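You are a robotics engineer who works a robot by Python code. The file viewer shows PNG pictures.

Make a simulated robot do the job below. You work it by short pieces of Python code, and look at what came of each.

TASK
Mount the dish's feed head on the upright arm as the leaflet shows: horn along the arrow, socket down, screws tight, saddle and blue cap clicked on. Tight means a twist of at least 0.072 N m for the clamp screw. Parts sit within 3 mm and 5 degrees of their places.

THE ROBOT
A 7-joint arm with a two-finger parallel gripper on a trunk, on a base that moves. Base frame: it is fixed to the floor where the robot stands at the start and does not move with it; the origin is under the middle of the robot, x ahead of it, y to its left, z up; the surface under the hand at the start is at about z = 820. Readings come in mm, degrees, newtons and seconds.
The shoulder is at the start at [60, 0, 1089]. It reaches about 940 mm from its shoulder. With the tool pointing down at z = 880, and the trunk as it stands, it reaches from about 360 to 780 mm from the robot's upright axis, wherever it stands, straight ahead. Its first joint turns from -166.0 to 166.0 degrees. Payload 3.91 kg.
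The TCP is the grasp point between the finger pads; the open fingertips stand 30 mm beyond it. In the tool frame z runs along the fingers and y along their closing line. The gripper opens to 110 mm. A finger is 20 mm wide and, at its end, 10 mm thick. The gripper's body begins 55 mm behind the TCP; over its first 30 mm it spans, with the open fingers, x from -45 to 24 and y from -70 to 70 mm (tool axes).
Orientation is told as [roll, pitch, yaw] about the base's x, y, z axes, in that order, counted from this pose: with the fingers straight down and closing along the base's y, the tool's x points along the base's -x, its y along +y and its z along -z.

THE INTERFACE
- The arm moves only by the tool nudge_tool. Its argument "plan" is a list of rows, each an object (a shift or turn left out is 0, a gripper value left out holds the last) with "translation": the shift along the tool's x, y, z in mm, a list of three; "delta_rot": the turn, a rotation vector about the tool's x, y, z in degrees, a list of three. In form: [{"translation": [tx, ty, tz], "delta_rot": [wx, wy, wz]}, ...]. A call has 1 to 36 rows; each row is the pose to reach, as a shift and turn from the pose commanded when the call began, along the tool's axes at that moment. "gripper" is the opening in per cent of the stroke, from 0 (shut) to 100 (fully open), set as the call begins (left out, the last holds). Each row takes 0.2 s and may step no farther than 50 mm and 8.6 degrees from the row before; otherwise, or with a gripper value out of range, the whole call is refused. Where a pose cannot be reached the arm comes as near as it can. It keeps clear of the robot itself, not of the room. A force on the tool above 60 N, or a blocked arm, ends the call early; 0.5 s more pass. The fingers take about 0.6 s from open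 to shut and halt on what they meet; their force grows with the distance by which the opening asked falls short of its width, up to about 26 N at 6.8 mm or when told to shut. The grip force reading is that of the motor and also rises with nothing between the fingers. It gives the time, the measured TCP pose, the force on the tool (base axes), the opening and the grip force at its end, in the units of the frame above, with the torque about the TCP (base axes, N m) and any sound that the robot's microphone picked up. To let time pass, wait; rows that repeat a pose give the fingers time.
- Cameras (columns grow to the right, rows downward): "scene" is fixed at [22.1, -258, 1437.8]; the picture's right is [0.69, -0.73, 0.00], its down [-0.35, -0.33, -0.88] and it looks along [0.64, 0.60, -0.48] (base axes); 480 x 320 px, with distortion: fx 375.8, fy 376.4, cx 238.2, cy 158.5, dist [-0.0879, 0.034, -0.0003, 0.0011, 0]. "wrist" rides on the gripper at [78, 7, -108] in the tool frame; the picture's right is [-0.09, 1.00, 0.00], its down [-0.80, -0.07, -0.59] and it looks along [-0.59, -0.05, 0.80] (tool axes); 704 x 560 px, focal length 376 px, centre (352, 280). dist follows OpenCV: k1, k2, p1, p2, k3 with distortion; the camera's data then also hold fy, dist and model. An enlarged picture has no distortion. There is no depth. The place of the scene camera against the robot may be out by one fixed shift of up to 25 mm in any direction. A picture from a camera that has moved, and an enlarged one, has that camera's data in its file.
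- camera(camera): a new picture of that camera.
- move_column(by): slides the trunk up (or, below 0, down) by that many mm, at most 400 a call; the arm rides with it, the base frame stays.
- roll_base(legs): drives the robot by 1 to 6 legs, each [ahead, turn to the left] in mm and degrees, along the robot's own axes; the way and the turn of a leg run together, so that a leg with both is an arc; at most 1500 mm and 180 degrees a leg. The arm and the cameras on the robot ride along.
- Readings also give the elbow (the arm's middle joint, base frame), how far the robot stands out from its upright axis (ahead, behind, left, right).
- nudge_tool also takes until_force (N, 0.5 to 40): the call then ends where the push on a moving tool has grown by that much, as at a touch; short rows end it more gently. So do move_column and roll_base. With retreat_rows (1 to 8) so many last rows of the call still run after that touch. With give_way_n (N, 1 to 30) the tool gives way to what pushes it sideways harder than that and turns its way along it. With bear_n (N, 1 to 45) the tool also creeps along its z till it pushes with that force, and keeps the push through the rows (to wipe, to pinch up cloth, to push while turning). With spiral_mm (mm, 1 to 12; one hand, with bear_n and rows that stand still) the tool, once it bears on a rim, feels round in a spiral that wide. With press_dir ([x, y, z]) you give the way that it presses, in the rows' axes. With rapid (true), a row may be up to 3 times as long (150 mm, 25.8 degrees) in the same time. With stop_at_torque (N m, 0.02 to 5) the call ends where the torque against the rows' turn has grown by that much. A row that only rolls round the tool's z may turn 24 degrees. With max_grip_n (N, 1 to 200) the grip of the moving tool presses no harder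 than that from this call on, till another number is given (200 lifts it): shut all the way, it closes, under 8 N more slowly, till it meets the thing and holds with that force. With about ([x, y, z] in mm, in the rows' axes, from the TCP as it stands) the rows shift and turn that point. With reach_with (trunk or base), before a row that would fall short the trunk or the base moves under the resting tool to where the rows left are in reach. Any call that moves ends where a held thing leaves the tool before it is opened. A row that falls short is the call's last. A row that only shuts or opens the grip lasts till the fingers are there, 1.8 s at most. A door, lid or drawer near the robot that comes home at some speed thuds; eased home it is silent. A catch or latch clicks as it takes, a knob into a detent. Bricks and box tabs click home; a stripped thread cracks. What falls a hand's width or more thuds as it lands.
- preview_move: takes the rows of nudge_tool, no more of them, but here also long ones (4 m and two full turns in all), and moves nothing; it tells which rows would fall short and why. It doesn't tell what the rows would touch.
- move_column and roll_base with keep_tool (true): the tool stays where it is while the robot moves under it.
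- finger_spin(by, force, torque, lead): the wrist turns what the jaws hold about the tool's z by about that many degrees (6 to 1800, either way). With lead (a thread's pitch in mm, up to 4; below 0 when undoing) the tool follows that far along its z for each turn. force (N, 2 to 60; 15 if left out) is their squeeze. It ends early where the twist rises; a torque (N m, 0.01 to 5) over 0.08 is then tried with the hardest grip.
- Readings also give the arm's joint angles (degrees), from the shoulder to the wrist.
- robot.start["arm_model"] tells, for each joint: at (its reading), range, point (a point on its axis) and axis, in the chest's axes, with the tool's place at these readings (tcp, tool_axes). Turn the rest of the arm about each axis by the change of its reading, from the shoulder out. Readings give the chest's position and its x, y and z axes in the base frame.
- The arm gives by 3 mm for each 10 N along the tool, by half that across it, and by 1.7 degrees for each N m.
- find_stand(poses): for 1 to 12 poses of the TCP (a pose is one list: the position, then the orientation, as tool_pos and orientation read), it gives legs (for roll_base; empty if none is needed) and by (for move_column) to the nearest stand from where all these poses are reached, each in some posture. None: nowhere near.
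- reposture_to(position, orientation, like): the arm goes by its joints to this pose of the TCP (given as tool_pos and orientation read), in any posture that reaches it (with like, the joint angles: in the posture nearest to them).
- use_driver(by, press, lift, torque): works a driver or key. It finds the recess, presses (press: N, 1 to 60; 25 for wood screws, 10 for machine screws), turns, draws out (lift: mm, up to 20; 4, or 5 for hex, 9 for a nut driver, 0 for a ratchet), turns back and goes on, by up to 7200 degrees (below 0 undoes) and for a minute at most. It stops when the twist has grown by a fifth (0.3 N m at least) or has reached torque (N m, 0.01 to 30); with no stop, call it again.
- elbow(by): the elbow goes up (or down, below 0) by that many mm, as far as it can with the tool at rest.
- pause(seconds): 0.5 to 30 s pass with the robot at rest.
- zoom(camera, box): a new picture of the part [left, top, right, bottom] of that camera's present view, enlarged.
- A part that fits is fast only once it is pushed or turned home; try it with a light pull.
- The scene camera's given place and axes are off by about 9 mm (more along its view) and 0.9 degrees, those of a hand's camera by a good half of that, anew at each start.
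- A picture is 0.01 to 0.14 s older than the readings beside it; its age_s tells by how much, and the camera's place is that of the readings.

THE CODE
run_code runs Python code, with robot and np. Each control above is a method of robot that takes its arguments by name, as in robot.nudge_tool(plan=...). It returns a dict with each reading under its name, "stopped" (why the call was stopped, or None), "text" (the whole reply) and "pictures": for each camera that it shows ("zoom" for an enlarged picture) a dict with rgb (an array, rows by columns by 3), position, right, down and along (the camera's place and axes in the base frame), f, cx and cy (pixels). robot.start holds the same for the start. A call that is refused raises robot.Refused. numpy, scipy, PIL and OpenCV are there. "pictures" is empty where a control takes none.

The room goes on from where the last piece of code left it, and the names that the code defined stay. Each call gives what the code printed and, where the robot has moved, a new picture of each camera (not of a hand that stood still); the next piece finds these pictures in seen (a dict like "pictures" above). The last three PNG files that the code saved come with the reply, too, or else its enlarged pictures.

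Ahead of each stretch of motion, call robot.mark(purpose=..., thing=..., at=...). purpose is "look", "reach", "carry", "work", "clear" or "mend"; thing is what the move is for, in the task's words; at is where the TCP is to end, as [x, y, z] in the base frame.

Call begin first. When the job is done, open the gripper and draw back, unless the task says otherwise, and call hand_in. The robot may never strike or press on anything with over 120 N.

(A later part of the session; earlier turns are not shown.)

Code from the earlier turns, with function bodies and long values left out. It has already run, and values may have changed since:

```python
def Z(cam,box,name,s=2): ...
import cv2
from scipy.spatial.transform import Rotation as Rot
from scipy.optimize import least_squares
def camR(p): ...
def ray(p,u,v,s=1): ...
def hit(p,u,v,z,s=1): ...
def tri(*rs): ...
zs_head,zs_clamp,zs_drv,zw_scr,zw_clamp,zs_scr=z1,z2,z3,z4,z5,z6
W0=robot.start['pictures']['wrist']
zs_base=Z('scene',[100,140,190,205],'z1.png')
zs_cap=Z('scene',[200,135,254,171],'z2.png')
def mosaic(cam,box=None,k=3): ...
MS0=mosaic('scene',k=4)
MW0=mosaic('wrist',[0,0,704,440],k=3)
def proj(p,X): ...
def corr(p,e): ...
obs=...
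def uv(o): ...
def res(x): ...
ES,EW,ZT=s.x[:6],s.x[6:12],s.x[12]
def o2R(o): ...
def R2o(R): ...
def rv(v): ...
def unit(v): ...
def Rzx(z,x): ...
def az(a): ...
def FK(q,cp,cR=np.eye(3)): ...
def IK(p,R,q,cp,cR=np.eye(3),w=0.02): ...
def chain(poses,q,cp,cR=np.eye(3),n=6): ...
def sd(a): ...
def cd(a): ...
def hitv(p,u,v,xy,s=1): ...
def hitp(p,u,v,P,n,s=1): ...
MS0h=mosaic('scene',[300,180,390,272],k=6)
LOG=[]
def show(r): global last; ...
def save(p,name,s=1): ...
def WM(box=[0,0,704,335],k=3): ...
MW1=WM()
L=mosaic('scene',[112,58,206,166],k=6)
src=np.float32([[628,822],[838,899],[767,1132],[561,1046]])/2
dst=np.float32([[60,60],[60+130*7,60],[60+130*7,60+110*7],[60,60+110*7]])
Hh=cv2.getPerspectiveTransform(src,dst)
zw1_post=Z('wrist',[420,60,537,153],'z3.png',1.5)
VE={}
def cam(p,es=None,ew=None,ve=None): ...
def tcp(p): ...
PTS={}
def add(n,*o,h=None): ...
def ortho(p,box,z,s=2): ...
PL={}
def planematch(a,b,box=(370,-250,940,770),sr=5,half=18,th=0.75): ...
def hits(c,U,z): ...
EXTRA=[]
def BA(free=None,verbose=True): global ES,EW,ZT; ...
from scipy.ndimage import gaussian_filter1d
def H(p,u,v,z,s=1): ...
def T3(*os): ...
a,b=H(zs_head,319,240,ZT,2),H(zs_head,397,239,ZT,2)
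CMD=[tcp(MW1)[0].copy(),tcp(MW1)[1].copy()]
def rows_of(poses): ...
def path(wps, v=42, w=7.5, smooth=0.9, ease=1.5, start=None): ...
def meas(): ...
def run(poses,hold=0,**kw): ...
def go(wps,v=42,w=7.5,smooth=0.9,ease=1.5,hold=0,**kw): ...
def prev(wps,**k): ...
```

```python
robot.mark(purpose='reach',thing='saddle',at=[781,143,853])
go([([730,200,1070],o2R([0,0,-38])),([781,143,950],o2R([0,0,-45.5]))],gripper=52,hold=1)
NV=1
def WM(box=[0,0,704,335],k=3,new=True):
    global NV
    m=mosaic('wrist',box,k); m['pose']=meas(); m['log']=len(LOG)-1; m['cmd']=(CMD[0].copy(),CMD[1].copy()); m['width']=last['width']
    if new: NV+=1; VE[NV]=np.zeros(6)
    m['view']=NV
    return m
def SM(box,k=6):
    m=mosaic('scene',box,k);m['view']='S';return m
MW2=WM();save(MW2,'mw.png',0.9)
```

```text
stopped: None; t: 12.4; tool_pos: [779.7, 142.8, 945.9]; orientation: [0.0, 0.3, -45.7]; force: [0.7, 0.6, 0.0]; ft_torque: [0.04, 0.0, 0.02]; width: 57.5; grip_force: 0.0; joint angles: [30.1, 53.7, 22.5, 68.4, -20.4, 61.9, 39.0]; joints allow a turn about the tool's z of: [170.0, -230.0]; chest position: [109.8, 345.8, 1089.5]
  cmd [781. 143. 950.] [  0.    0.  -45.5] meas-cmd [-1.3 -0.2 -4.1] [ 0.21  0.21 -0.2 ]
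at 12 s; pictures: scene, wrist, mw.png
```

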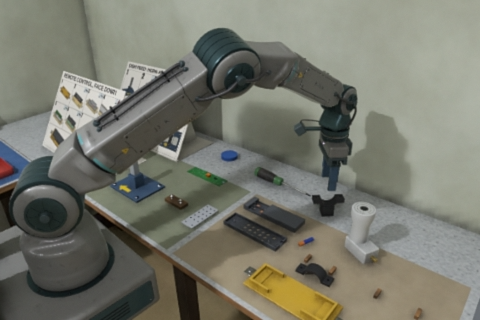

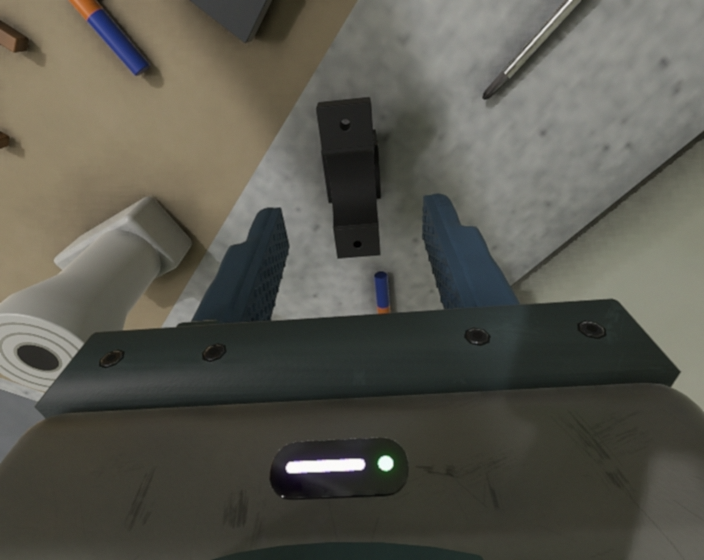

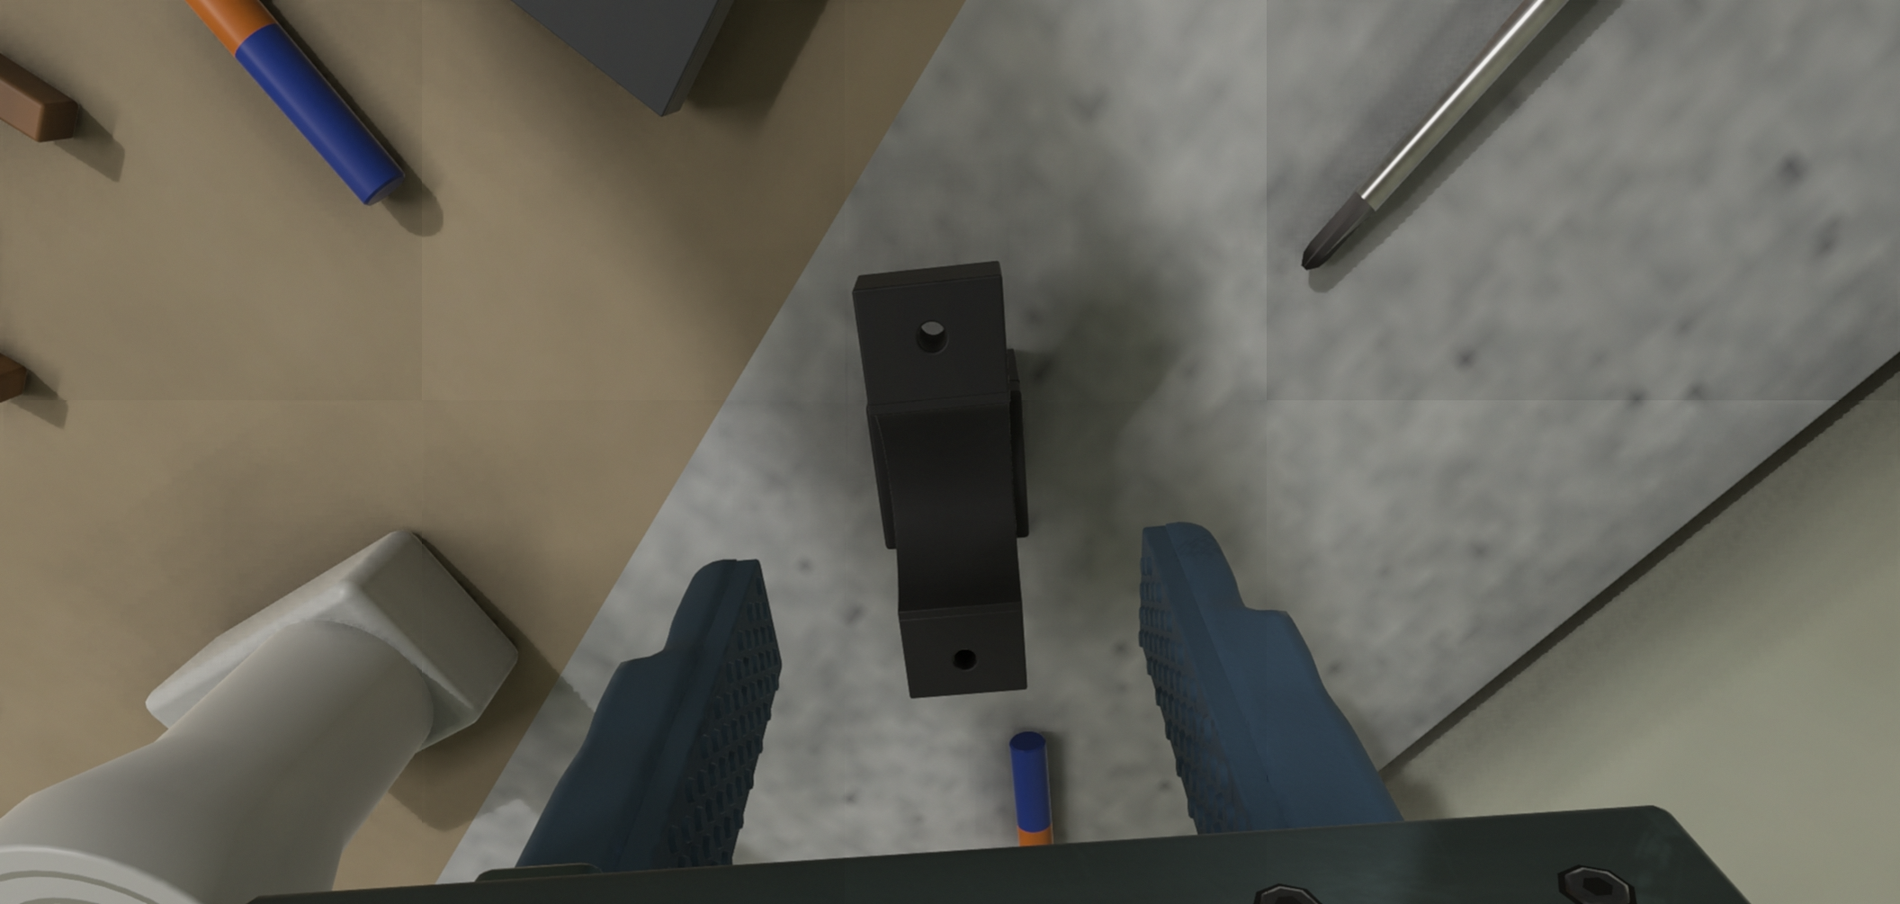

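```python
add('sh1',(MW2,932,337,.9),(zs_head,280,114,2));add('sh2',(MW2,964.5,659,.9),(zs_head,441,109,2))
add('sc1',(MW2,853,291,.9),(zs_head,262,131,2));add('sc2',(MW2,1002,277,.9),(zs_head,252,98,2));add('sc3',(MW2,1027,688,.9),(zs_head,455,92,2));add('sc4',(MW2,911,698,.9),(zs_head,471,125,2))
add('tip',(MW2,1305,266,.9),(zs_drv,751,431,2))
# nominal hand-eye
Tp,TR=MW0['pose'];
def camtool(p,ew=None):
    q=dict(p);q['position']=HEp.copy();q['right'],q['down'],q['along']=HER.T
    return corr(q,EW if ew is None else ew)
hs=[(m['pose'][1].T@(m['position']-m['pose'][0]),m['pose'][1].T@camR(m)) for m in(MW0,MW1,MW2)]
HEp=np.mean([h[0] for h in hs],0);HER=Rot.from_matrix([h[1] for h in hs]).mean().as_matrix();print([h[0] for h in hs])
FO=[(MW0,660,638,1,1,-1,109.9),(MW0,696,753,1,-1,-1,109.9),(MW0,1468,571,1,1,1,109.9),(MW0,1451,693,1,-1,1,109.9),
(MW2,758,560,.9,1,-1,57.5),(MW2,781,665,.9,-1,-1,57.5),(MW2,1144,528,.9,1,1,57.5),(MW2,1139,632,.9,-1,1,57.5)]
def fing(es,ew,zt,ve,pr=False):
    X=np.array([hit(camtool(o[0],ew),o[1],o[2],30,o[3]) for o in FO]);sx=np.array([o[4] for o in FO]);sy=np.array([o[5] for o in FO]);w=np.array([o[6] for o in FO])
    a=np.mean(X[:,0]*sx);b=np.mean(X[:,1]*sy-w/2)
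    if pr: print(X,a,b)
    return np.r_[(X[:,0]-a*sx)/0.5,(X[:,1]-sy*(w/2+b))/0.3]
fing(ES,EW,ZT,VE,True)
EXTRA[:]=[fing]
BA();print(planematch(MS0,MW2),planematch(MW1,MW2),planematch(MW0,MW2));BA();fing(ES,EW,ZT,VE,True)
for n in('sh1','sh2','sc1','sc2','sc3','sc4','tip'):print(n,PTS[n]['X'],PTS[n]['r'])
for l in LOG: print(FK(np.array(l['joint angles']),np.array(l['chest position']),np.array(l['chest axes']).T)[0],l['tool_pos'])
```

```text
[array([  77.6 ,    8.19, -108.59]), array([  76.03,    6.02, -107.01]), array([  77.38,    7.05, -107.3 ])]
[[ 12.62 -52.94  30.  ]
 [ -5.76 -53.15  30.  ]
 [ 12.88  54.79  30.  ]
 [ -5.17  54.73  30.  ]
 [ 12.77 -27.85  30.  ]
 [ -5.55 -27.83  30.  ]
 [ 12.91  29.35  30.  ]
 [ -4.43  28.99  30.  ]] 9.011847536505464 -0.6459732867322345
(0, 1) 30 median 0.28; ('S', 0) 53 median 0.19; ('S', 1) 95 median 0.1; 
ES [ -9.21   1.07 -14.55   0.42   0.08   0.96] EW [-0.2   5.19 -3.23  0.06 -0.28  0.05] ZT 818.49
{0: array([-0.09, -0.16, -0.01, -0.01,  0.05, -0.03]), 1: array([-0.01, -0.25, -0.92, -0.03,  0.01,  0.06]), 2: array([ 0.17,  0.43,  1.08, -0.02, -0.04, -0.04])}
18 4 1
(0, 1) 30 median 0.28; ('S', 0) 53 median 0.19; ('S', 1) 95 median 0.1; ('S', 2) 18 median 0.13; (1, 2) 4 median 0.18; (0, 2) 1 median 0.34; 
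ES [ -8.9    1.08 -14.38   0.43   0.06   0.95] EW [-0.38  5.21 -3.2   0.07 -0.23  0.07] ZT 818.53
{0: array([-0.  , -0.16,  0.03, -0.06,  0.06, -0.02]), 1: array([-0.04, -0.24, -0.82, -0.07,  0.02,  0.07]), 2: array([ 0.11,  0.42,  0.89,  0.04, -0.17, -0.06])}
[[  9.3  -55.27  30.  ]
 [ -9.61 -55.53  30.  ]
 [  9.25  55.66  30.  ]
 [ -9.35  55.55  30.  ]
 [  9.38 -29.44  30.  ]
 [ -9.48 -29.48  30.  ]
 [  9.35  29.44  30.  ]
 [ -8.51  29.04  30.  ]] 9.28048214273595 0.576175867152803
sh1 [758.41 163.2  872.51] [0.1, 0.2]
sh2 [804.64 116.32 872.63] [0.1, 0.2]
sc1 [743.01 160.91 873.23] [1.1, 1.9]
sc2 [761.6  178.33 872.03] [0.4, 0.7]
sc3 [820.32 118.88 871.85] [0.4, 0.7]
sc4 [801.79 101.39 872.94] [0.3, 0.4]
tip [817.92 214.66 823.87] [0.4, 0.7]
[ 482.6   520.03 1190.29] [482.3, 521.6, 1191.8]
[779.59 142.42 946.41] [779.7, 142.8, 945.9]
at 12 s; pictures: none, as the robot has not moved
```

```python
HEp=np.array([78,7,-108.])
print([np.degrees(Rot.from_matrix(h[1]@HER.T).as_rotvec()) for h in hs]);print(HER.round(4).tolist())
HER=Rzx([-0.5923,-0.0523,0.8041],[-0.0878,0.9961,0])
def campose(p): R=camR(p)@HER.T; return np.array(p['position'])-R@HEp,R
for p in(MW0,zw_scr,zw_clamp,MW1,zw1_post,MW2): p['pose']=campose(p)
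for p in(MW0,MW1,MW2): print(p['pose'][0],R2o(p['pose'][1]))
print(campose(W0)[0],campose(seen['wrist'])[0])
def WM(box=[0,0,704,335],k=3,new=True):
    global NV
    m=mosaic('wrist',box,k); m['pose']=campose(m); m['log']=len(LOG)-1; m['cmd']=(CMD[0].copy(),CMD[1].copy()); m['width']=last['width']
    if new: NV+=1; VE[NV]=np.zeros(6)
    m['view']=NV
    return m
BA();fing(ES,EW,ZT,VE,True)
def ang(v): return float(np.degrees(np.arctan2(v[1],v[0])))
h1,h2=PTS['sh1']['X'],PTS['sh2']['X'];print((h1+h2)/2,np.linalg.norm(h1-h2),ang(h2-h1))
print('tcp',tcp(MW2)[0],R2o(tcp(MW2)[1]))
```

```text
[array([ 0.11, -0.  ,  0.04]), array([-0.19,  0.  ,  0.07]), array([ 0.08, -0.  , -0.11])]
[[-0.0872, -0.801, -0.5922], [0.9962, -0.0701, -0.0518], [0.0, -0.5945, 0.8041]]
[ 373.1  177.9 1190.1] [-0.  0.  0.]
[ 484.25  520.92 1190.78] [ 0.09  0.01 -0.33]
[780.21 142.42 945.2 ] [ -0.08   0.3  -45.56]
[ 373.1  177.9 1190.1] [780.21 142.42 945.2 ]
(0, 1) 30 median 0.28; ('S', 0) 53 median 0.19; ('S', 1) 95 median 0.1; ('S', 2) 18 median 0.14; (1, 2) 4 median 0.18; (0, 2) 1 median 0.34; 
ES [ -8.62   0.92 -13.95   0.43   0.08   0.96] EW [-0.12  5.81 -2.6   0.07 -0.24  0.09] ZT 818.35
{0: array([-0.1 , -0.29,  0.06, -0.06,  0.06, -0.03]), 1: array([ 0.01, -0.37, -0.83, -0.07,  0.02,  0.06]), 2: array([ 0.16,  0.73,  0.86,  0.05, -0.18, -0.06])}
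[[  9.38 -55.35  30.  ]
 [ -9.57 -55.63  30.  ]
 [  9.22  55.76  30.  ]
 [ -9.41  55.63  30.  ]
 [  9.43 -29.48  30.  ]
 [ -9.46 -29.54  30.  ]
 [  9.35  29.5   30.  ]
 [ -8.54  29.08  30.  ]] 9.29629601172236 0.6486973665677094
[782.3  139.58 872.41] 65.83945272220122 -45.41679515869589
tcp [780.38 143.15 946.06] [  0.08   0.22 -45.62]
at 12 s; pictures: none, as the robot has not moved
```

```python
OFF=[np.zeros(3),np.eye(3)]
def setoff(m):
    p,R=tcp(m);OFF[0]=p-m['cmd'][0];OFF[1]=R@m['cmd'][1].T;print('offset',OFF[0],np.degrees(Rot.from_matrix(OFF[1]).as_rotvec()))
def W(p,R): return np.array(p,float)-OFF[0],OFF[1].T@R
setoff(MW2)
robot.mark(purpose='reach',thing='saddle',at=[782.3,139.6,856.5])
go([W([782.3,139.6,856.5],o2R([0,0,-45.4]))],v=25)
run([tuple(CMD)],gripper=0,hold=2)
MW3=WM();save(MW3,'mw.png',0.6)
```

```text
offset [-0.62  0.15 -3.94] [ 0.21  0.09 -0.12]
stopped: None; t: 13.9; tool_pos: [783.9, 141.0, 858.6]; orientation: [0.0, 0.2, -45.7]; force: [0.0, 0.3, 0.0]; ft_torque: [-0.02, 0.0, -0.01]; width: 57.5; grip_force: 0.0; joint angles: [28.6, 61.5, 19.8, 67.8, -21.4, 54.4, 39.3]; joints allow a turn about the tool's z of: [170.0, -230.0]; chest position: [109.7, 345.9, 1089.5]
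  cmd [782.92 139.45 860.44] [ -0.09  -0.22 -45.28] meas-cmd [ 0.98  1.55 -1.84] [ 0.36  0.23 -0.42]
stopped: None; t: 14.9; tool_pos: [784.1, 140.9, 858.1]; orientation: [-0.1, 0.0, -45.1]; force: [-0.4, 0.6, 0.2]; mean force: [-0.03, 0.02, -0.1]; ft_torque: [0.02, 0.0, 0.01]; width: 31.2; grip_force: 26.3; joint angles: [28.6, 61.4, 19.8, 68.0, -21.6, 54.1, 39.0]; joints allow a turn about the tool's z of: [170.0, -230.0]; chest position: [109.8, 345.9, 1089.5]
  cmd [782.92 139.45 860.44] [ -0.09  -0.22 -45.28] meas-cmd [ 1.18  1.45 -2.34] [0.14 0.16 0.18]
at 15 s; pictures: scene, wrist, mw.png
```

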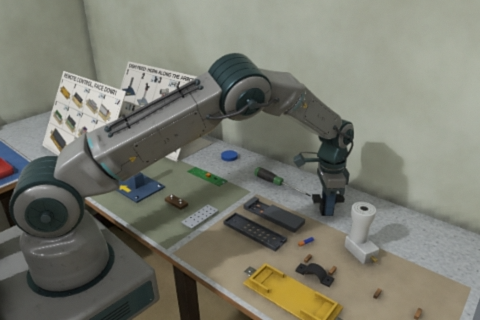

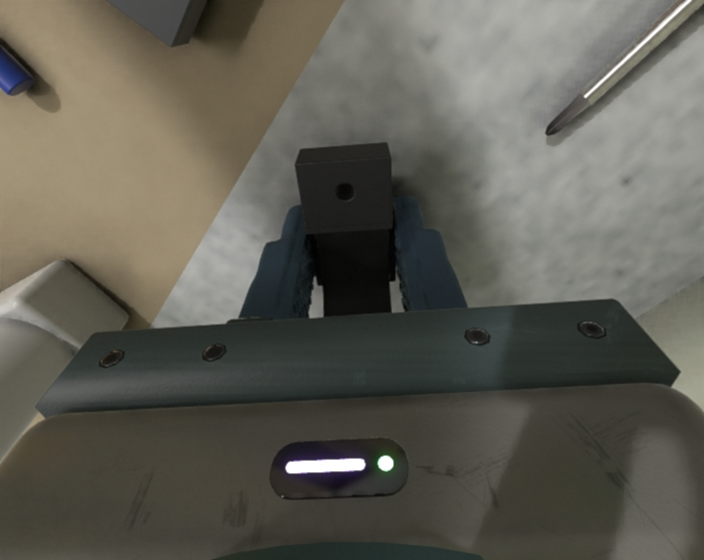

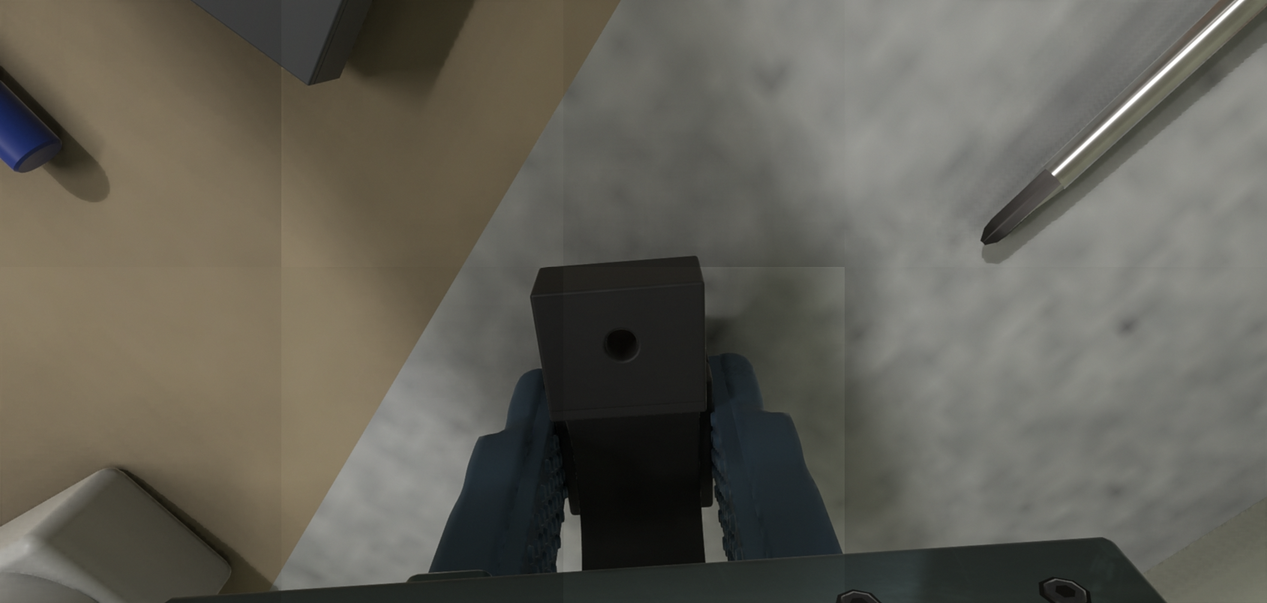

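```python
add('tip',(MW3,985,242,.6))
print(planematch(MW2,MW3,half=10),planematch(MS0,MW3));BA()
print('tcp',tcp(MW3)[0],R2o(tcp(MW3)[1]))
zt=tcp(MW3)[0][2]-PTS['sh1']['X'][2]
for u,v in((622,345),(531,296),(704,282),(548,411),(706,403)): print(hit(camtool(MW3),u,v,zt,.6))
pc=np.mean([T3((zw1_post,*w,1.5),(zs_base,*s_,2))[0] for w,s_ in (((580,478),(346,123)),((782,450),(305,103)),((767,654),(357,84)),((568,678),(396,102)))],0)
print('post',pc,ang(PTS['b3']['X']-PTS[10]['X']),(PTS['b3']['X']+PTS[11]['X'])/2)
robot.mark(purpose='carry',thing='saddle',at=[float(pc[0]),float(pc[1]),962])
go([(CMD[0]+[0,0,70],None),([690,320,1030],o2R([0,0,-28])),([pc[0]+15,pc[1]-30,1045],o2R([0,0,3])),([pc[0],pc[1],1003],o2R([0,0,3]))],hold=1)
MW4=WM();save(MW4,'mw.png',0.9)
S4=SM([105,125,165,200]);save(S4,'s.png',2)
```

```text
78 2
(0, 1) 30 median 0.28; ('S', 0) 53 median 0.19; ('S', 1) 95 median 0.1; ('S', 2) 18 median 0.13; (1, 2) 4 median 0.16; (0, 2) 1 median 0.36; (2, 3) 78 median 0.18; ('S', 3) 2 median 0.21; 
ES [ -8.83   0.72 -13.4    0.43   0.08   0.97] EW [-0.19  5.78 -2.66  0.05 -0.22  0.13] ZT 818.94
{0: array([-0.07, -0.24,  0.08, -0.1 ,  0.07, -0.02]), 1: array([ 0.  , -0.68, -0.79, -0.11,  0.04,  0.07]), 2: array([-0.14,  0.66,  1.14,  0.05, -0.1 , -0.05]), 3: array([ 0.27,  0.25, -0.22,  0.01, -0.11, -0.05])}
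tcp [784.29 140.78 858.38] [  0.05   0.01 -45.09]
[ 32.79   0.68 -14.48]
[ 41.68 -11.97 -14.48]
[ 41.42  13.64 -14.48]
[ 22.41 -12.67 -14.48]
[ 21.52  13.36 -14.48]
post [508.14 645.25 947.98] 92.74770075434553 [508.02 645.26 829.96]
stopped: stopped in row 6: the held thing left the tool; the commanded pose is now the measured one; t: 16.4; tool_pos: [742.2, 225.8, 975.6]; orientation: [-0.1, 0.1, -37.2]; force: [-0.1, -0.3, -0.8]; ft_torque: [0.02, -0.03, -0.03]; width: 0.3; grip_force: 19.9; joint angles: [27.5, 43.3, 25.0, 84.4, -20.4, 57.0, 39.6]; joints allow a turn about the tool's z of: [180.0, -240.0]; chest position: [111.4, 345.1, 1089.9]; stopped in row 6: the held thing left the tool; the commanded pose is now the measured one
  cmd [742.2 225.8 975.6] [ -0.1   0.1 -37.2] meas-cmd [0. 0. 0.] [0. 0. 0.]
at 16 s; pictures: scene, wrist, mw.png, s.png
```

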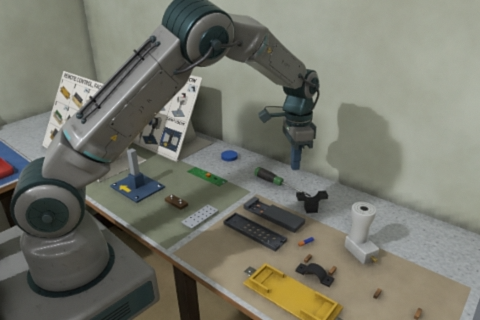

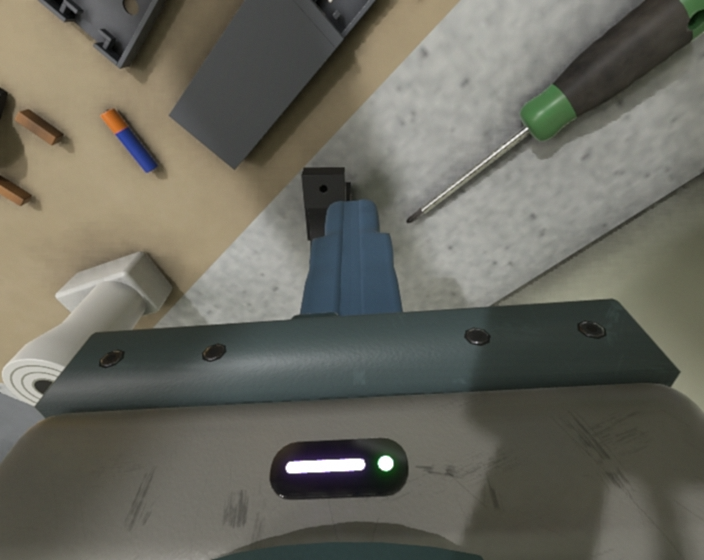

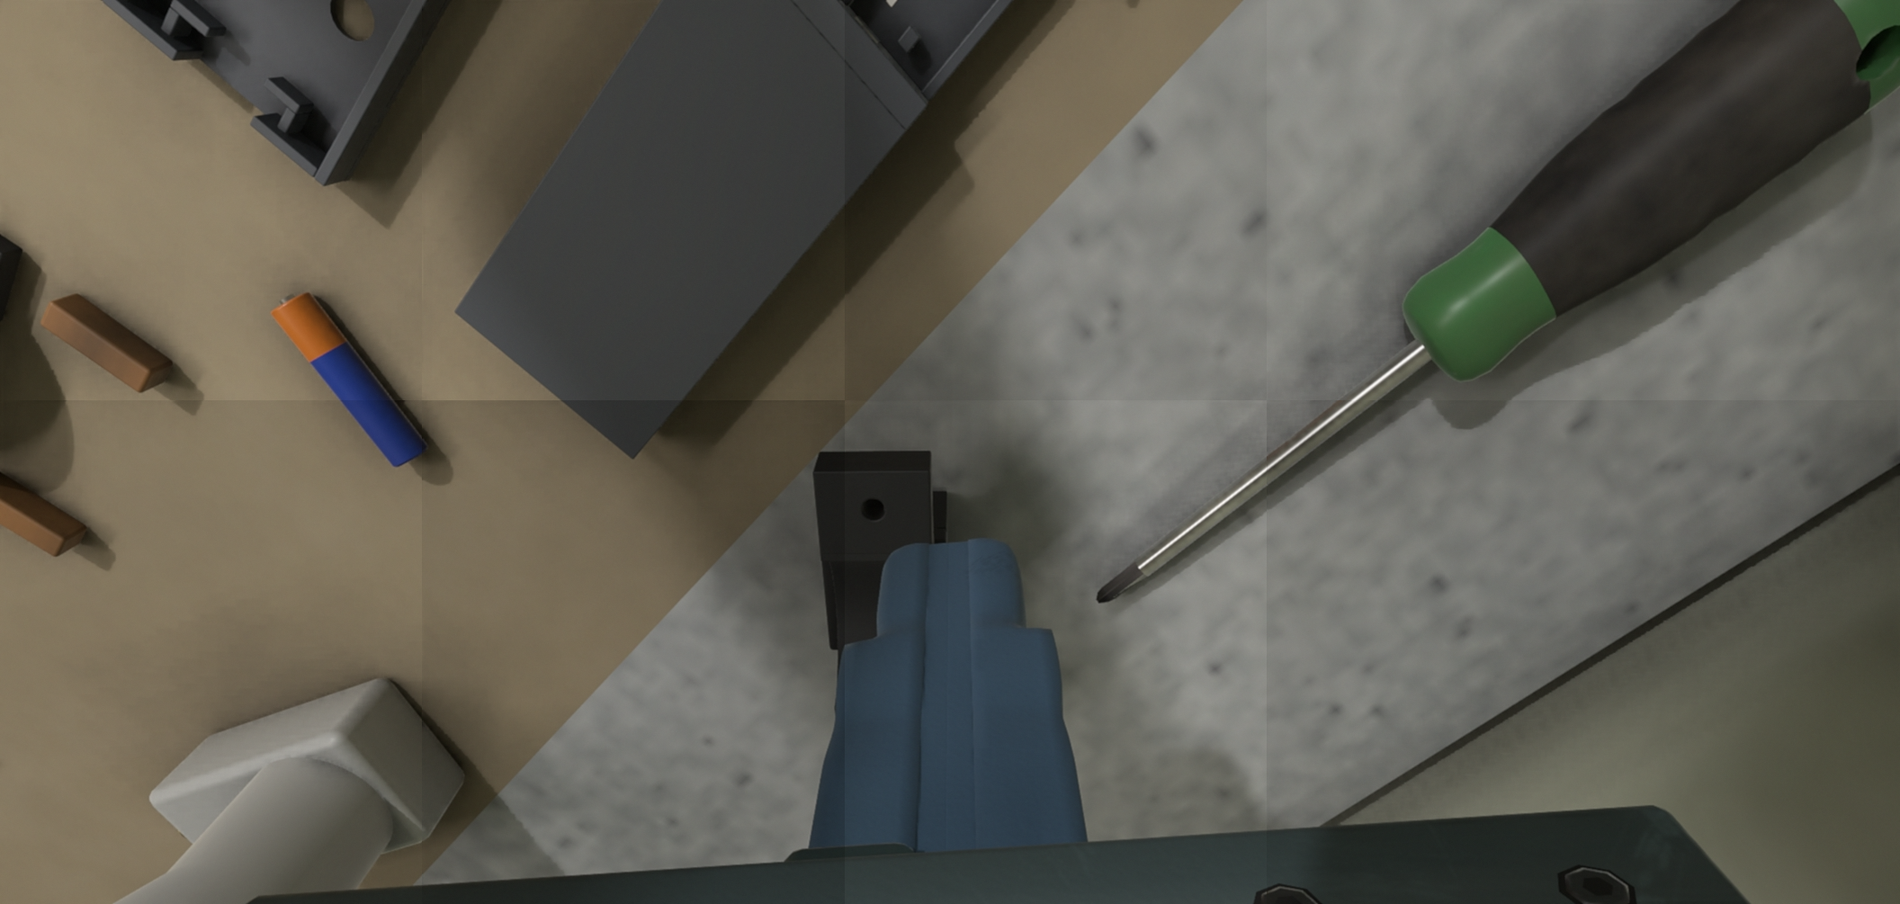

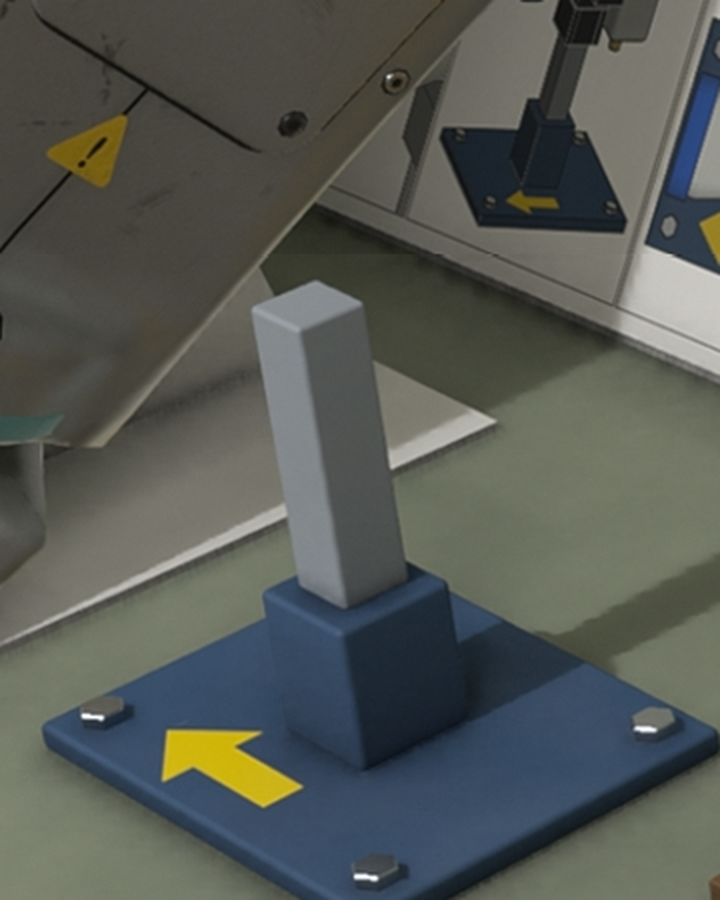

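```python
print(last['text'])
def bright(p,g=0.6): return (255*(p['rgb']/255.)**g).astype(np.uint8)
S4b=SM([272,175,352,228]);save(bright(S4b),'s.png',2)
print(planematch(MW2,MW4),planematch(MS0,MW4),planematch(MW3,MW4,half=12),planematch(MW1,MW4));BA()
z4=WM([270,150,387,243],6,new=False);save(bright(z4),'z1.png',1.3)
```

```text
t: 16.4
tool_pos: [742.2, 225.8, 975.6]
orientation: [-0.1, 0.1, -37.2]
force: [-0.1, -0.3, -0.8]
ft_torque: [0.02, -0.03, -0.03]
width: 0.3
grip_force: 19.9
joint angles: [27.5, 43.3, 25.0, 84.4, -20.4, 57.0, 39.6]
elbow: [429.9, 226.8, 1343.2]
joints allow a turn about the tool's z of: [180.0, -240.0]
trunk travel left (down, up): [-534.0, 76.0]
robot x, y, heading: [106.4, 344.3, -0.2]
stands out: [686.0, 252.0, 258.0, 258.0]
chest position: [111.4, 345.1, 1089.9]
chest axes: [[1.0, -0.0054, -0.0005], [0.0054, 1.0, 0.0004], [0.0005, -0.0004, 1.0]]
stopped in row 6: the held thing left the tool; the commanded pose is now the measured one
18 52 20 15
(0, 1) 30 median 0.28; ('S', 0) 53 median 0.18; ('S', 1) 95 median 0.1; ('S', 2) 18 median 0.12; (1, 2) 4 median 0.15; (0, 2) 1 median 0.38; (2, 3) 78 median 0.2; ('S', 3) 2 median 0.21; (2, 4) 18 median 0.17; ('S', 4) 52 median 0.09; (3, 4) 20 median 0.14; (1, 4) 15 median 0.15; 
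ES [ -8.75   0.56 -13.14   0.42   0.07   0.97] EW [-0.16  5.86 -2.57  0.08 -0.23  0.1 ] ZT 818.92
{0: array([ 0.03, -0.08,  0.09, -0.09,  0.05, -0.02]), 1: array([ 0.02, -0.57, -0.92, -0.1 ,  0.01,  0.07]), 2: array([ 0.15,  0.8 ,  1.04,  0.07, -0.05, -0.06]), 3: array([ 0.42,  0.48, -0.29, -0.01, -0.09, -0.06]), 4: array([-0.58, -0.57,  0.18,  0.04, -0.  ,  0.03])}
at 16 s; pictures: s.png, z1.png
```

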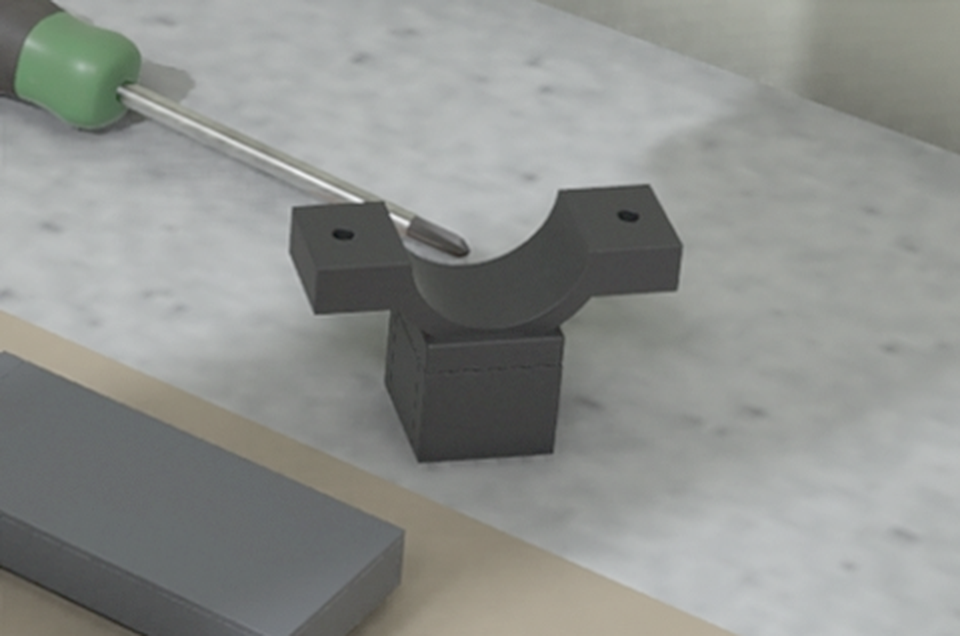

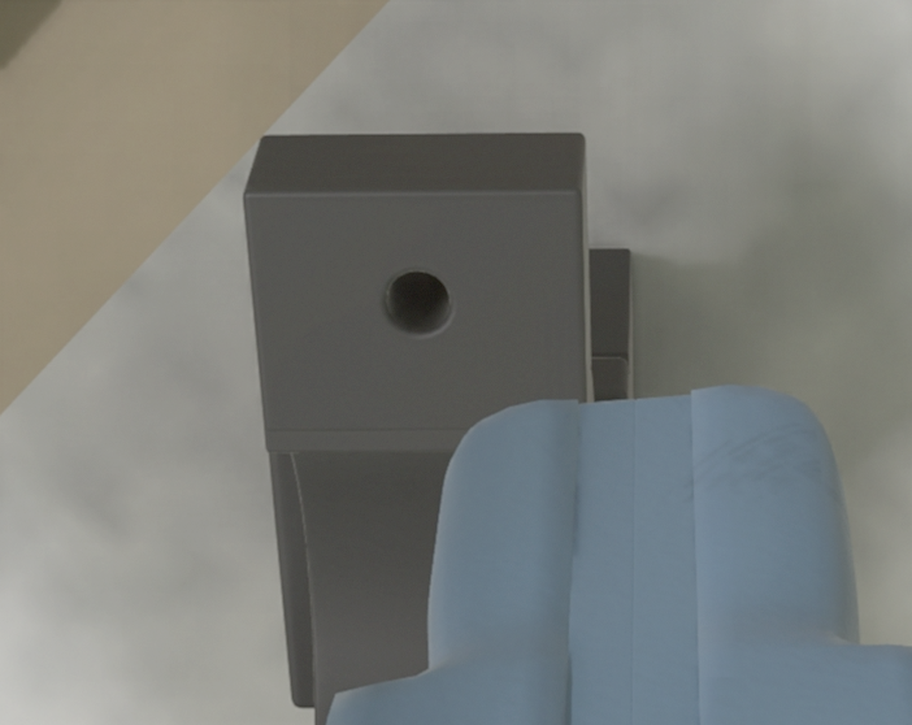

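```python
ztop=PTS['sh1']['X'][2]
h1,h2=H(S4b,343,234,ztop,2),H(S4b,628,216,ztop,2);print(h1,h2,H(z4,419,302,ztop,1.3),np.linalg.norm(h1-h2),ang(h2-h1),ang(H(z4,583,190,ztop,1.3)-H(z4,246,195,ztop,1.3))-90)
print('split',hitp(camtool(z4),633,400,[10,0,0],np.array([1.,0,0]),1.3),hitp(camtool(z4),634,720,[10,0,0],np.array([1.,0,0]),1.3))
c=(h1+h2)/2;yw=ang(h2-h1)
setoff(MW3);OFF[0]=OFF[0]*0.3;OFF[1]=np.eye(3)
robot.mark(purpose='mend',thing='saddle',at=[float(c[0]),float(c[1]),855])
go([W([c[0],c[1],925],o2R([0,0,yw])),W([c[0],c[1],855.5],o2R([0,0,yw]))],v=25,gripper=52)
z5=WM([0,0,704,335],3);print(planematch(MW4,z5,half=12));BA(free=[NV]);print(tcp(z5)[0],R2o(tcp(z5)[1]));save(bright(z5),'z1.png',0.6)
```

```text
[742.29 202.32 872.74] [791.27 158.29 872.74] [742.25 202.58 872.74] 65.85924241713369 -41.9550800851362 -41.45842635925121
split [10.   -0.08 28.97] [10.    0.1  -3.68]
offset [ 1.51  1.55 -2.13] [0.23 0.08 0.19]
stopped: None; t: 18.5; tool_pos: [766.2, 178.6, 855.2]; orientation: [-0.3, 0.2, -41.9]; force: [1.0, -0.5, -0.2]; ft_torque: [0.02, -0.02, -0.02]; width: 57.7; grip_force: 0.0; joint angles: [26.5, 57.8, 19.3, 76.4, -21.8, 49.7, 40.2]; joints allow a turn about the tool's z of: [180.0, -230.0]; chest position: [110.9, 345.4, 1089.9]
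  cmd [766.32 179.84 856.14] [  0.     0.   -41.96] meas-cmd [-0.12 -1.24 -0.94] [-0.09  0.35  0.06]
22
(4, 5) 22 median 0.23; 
ES [ -8.75   0.56 -13.14   0.42   0.07   0.97] EW [-0.16  5.86 -2.57  0.08 -0.23  0.1 ] ZT 818.92
{5: array([ 0.56,  0.4 , -0.15, -0.03, -0.01, -0.02])}
[767.3  180.05 855.36] [ -0.25   0.2  -41.94]
at 19 s; pictures: scene, wrist, z1.png
```

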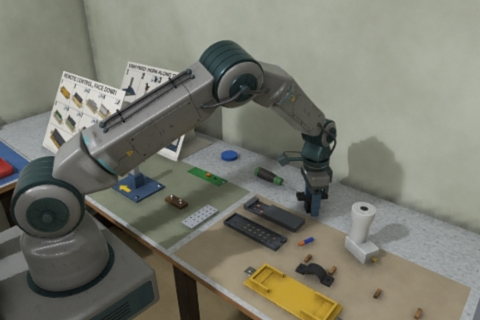

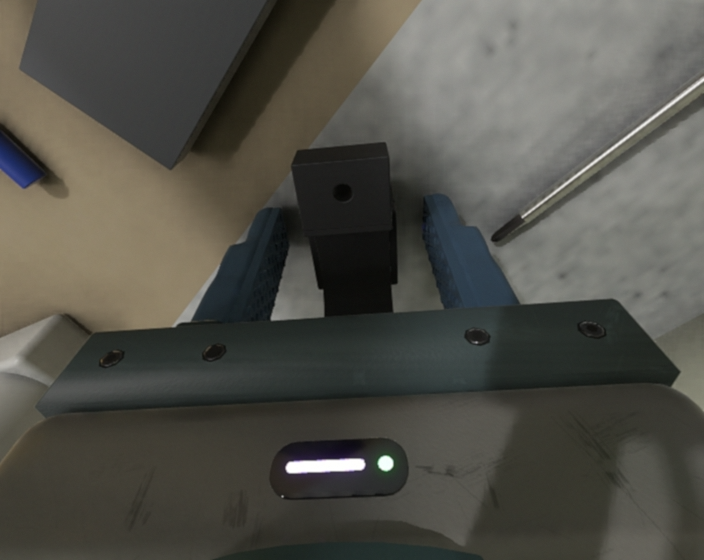

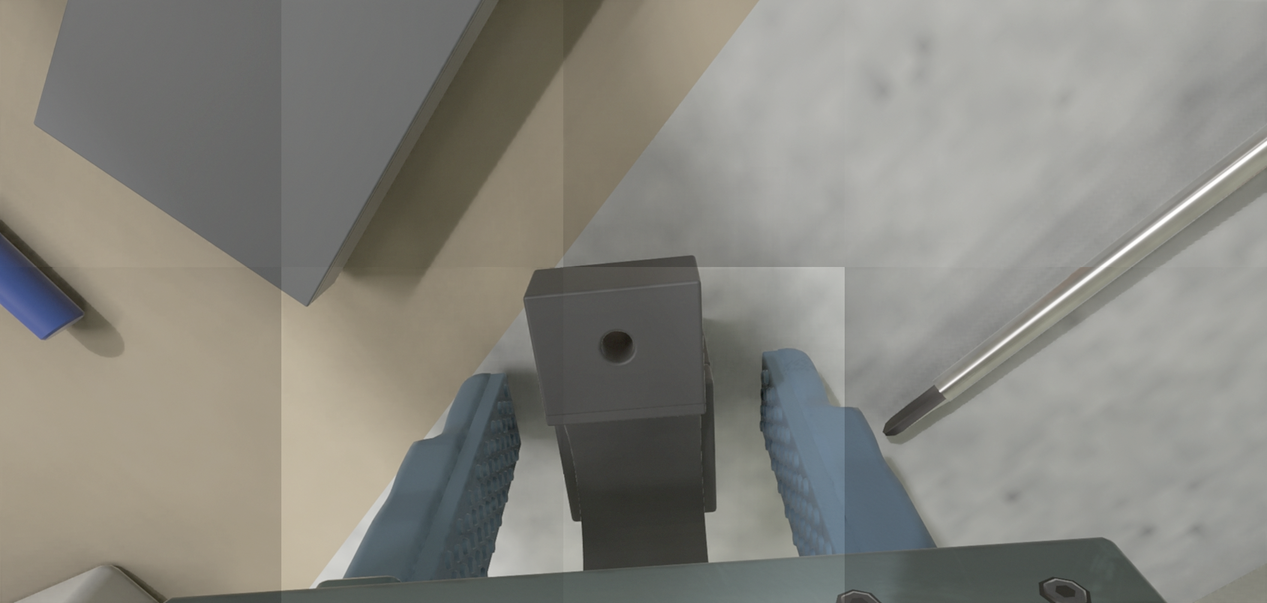

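```python
run([tuple(CMD)],gripper=0,hold=3)
MW6=WM([235,100,470,335],3,new=False)
zt=tcp(z5)[0][2]-ztop
robot.mark(purpose='carry',thing='saddle',at=[float(pc[0]),float(pc[1]),960])
go([(CMD[0]+[0,0,55],None),([690,320,965],o2R([0,0,-28])),([pc[0]+22,pc[1]-45,1025],o2R([0,0,2.8])),([pc[0],pc[1],1000],o2R([0,0,2.8]))],v=30,ease=4,hold=1)
MW7=WM();save(bright(MW7,.8),'mw.png',0.9)
S7=SM([105,110,165,200]);save(bright(S7,.8),'s.png',2)
```

```text
stopped: None; t: 19.7; tool_pos: [765.3, 180.5, 855.7]; orientation: [-0.2, 0.2, -41.9]; force: [0.3, 0.5, -0.2]; mean force: [-0.02, 0.2, 0.15]; ft_torque: [0.0, -0.03, 0.0]; width: 31.5; grip_force: 25.6; joint angles: [26.5, 57.7, 19.3, 76.6, -21.8, 49.6, 40.3]; joints allow a turn about the tool's z of: [180.0, -230.0]; chest position: [110.9, 345.4, 1089.9]
  cmd [766.32 179.84 856.14] [  0.     0.   -41.96] meas-cmd [-1.02  0.66 -0.44] [-0.02  0.28  0.06]
stopped: None; t: 25.0; tool_pos: [507.8, 645.5, 1001.0]; orientation: [0.1, 0.2, 2.7]; force: [0.0, 0.0, -0.7]; ft_torque: [-0.01, 0.0, 0.01]; width: 31.5; grip_force: 25.8; joint angles: [-8.3, 27.7, 41.7, 112.8, -24.1, 48.5, 59.9]; joints allow a turn about the tool's z of: [190.0, -270.0]; chest position: [108.5, 347.0, 1089.6]
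  cmd [ 508.14  645.25 1000.  ] [0.  0.  2.8] meas-cmd [-0.34  0.25  1.  ] [ 0.09  0.2  -0.1 ]
at 25 s; pictures: scene, wrist, mw.png, s.png
```

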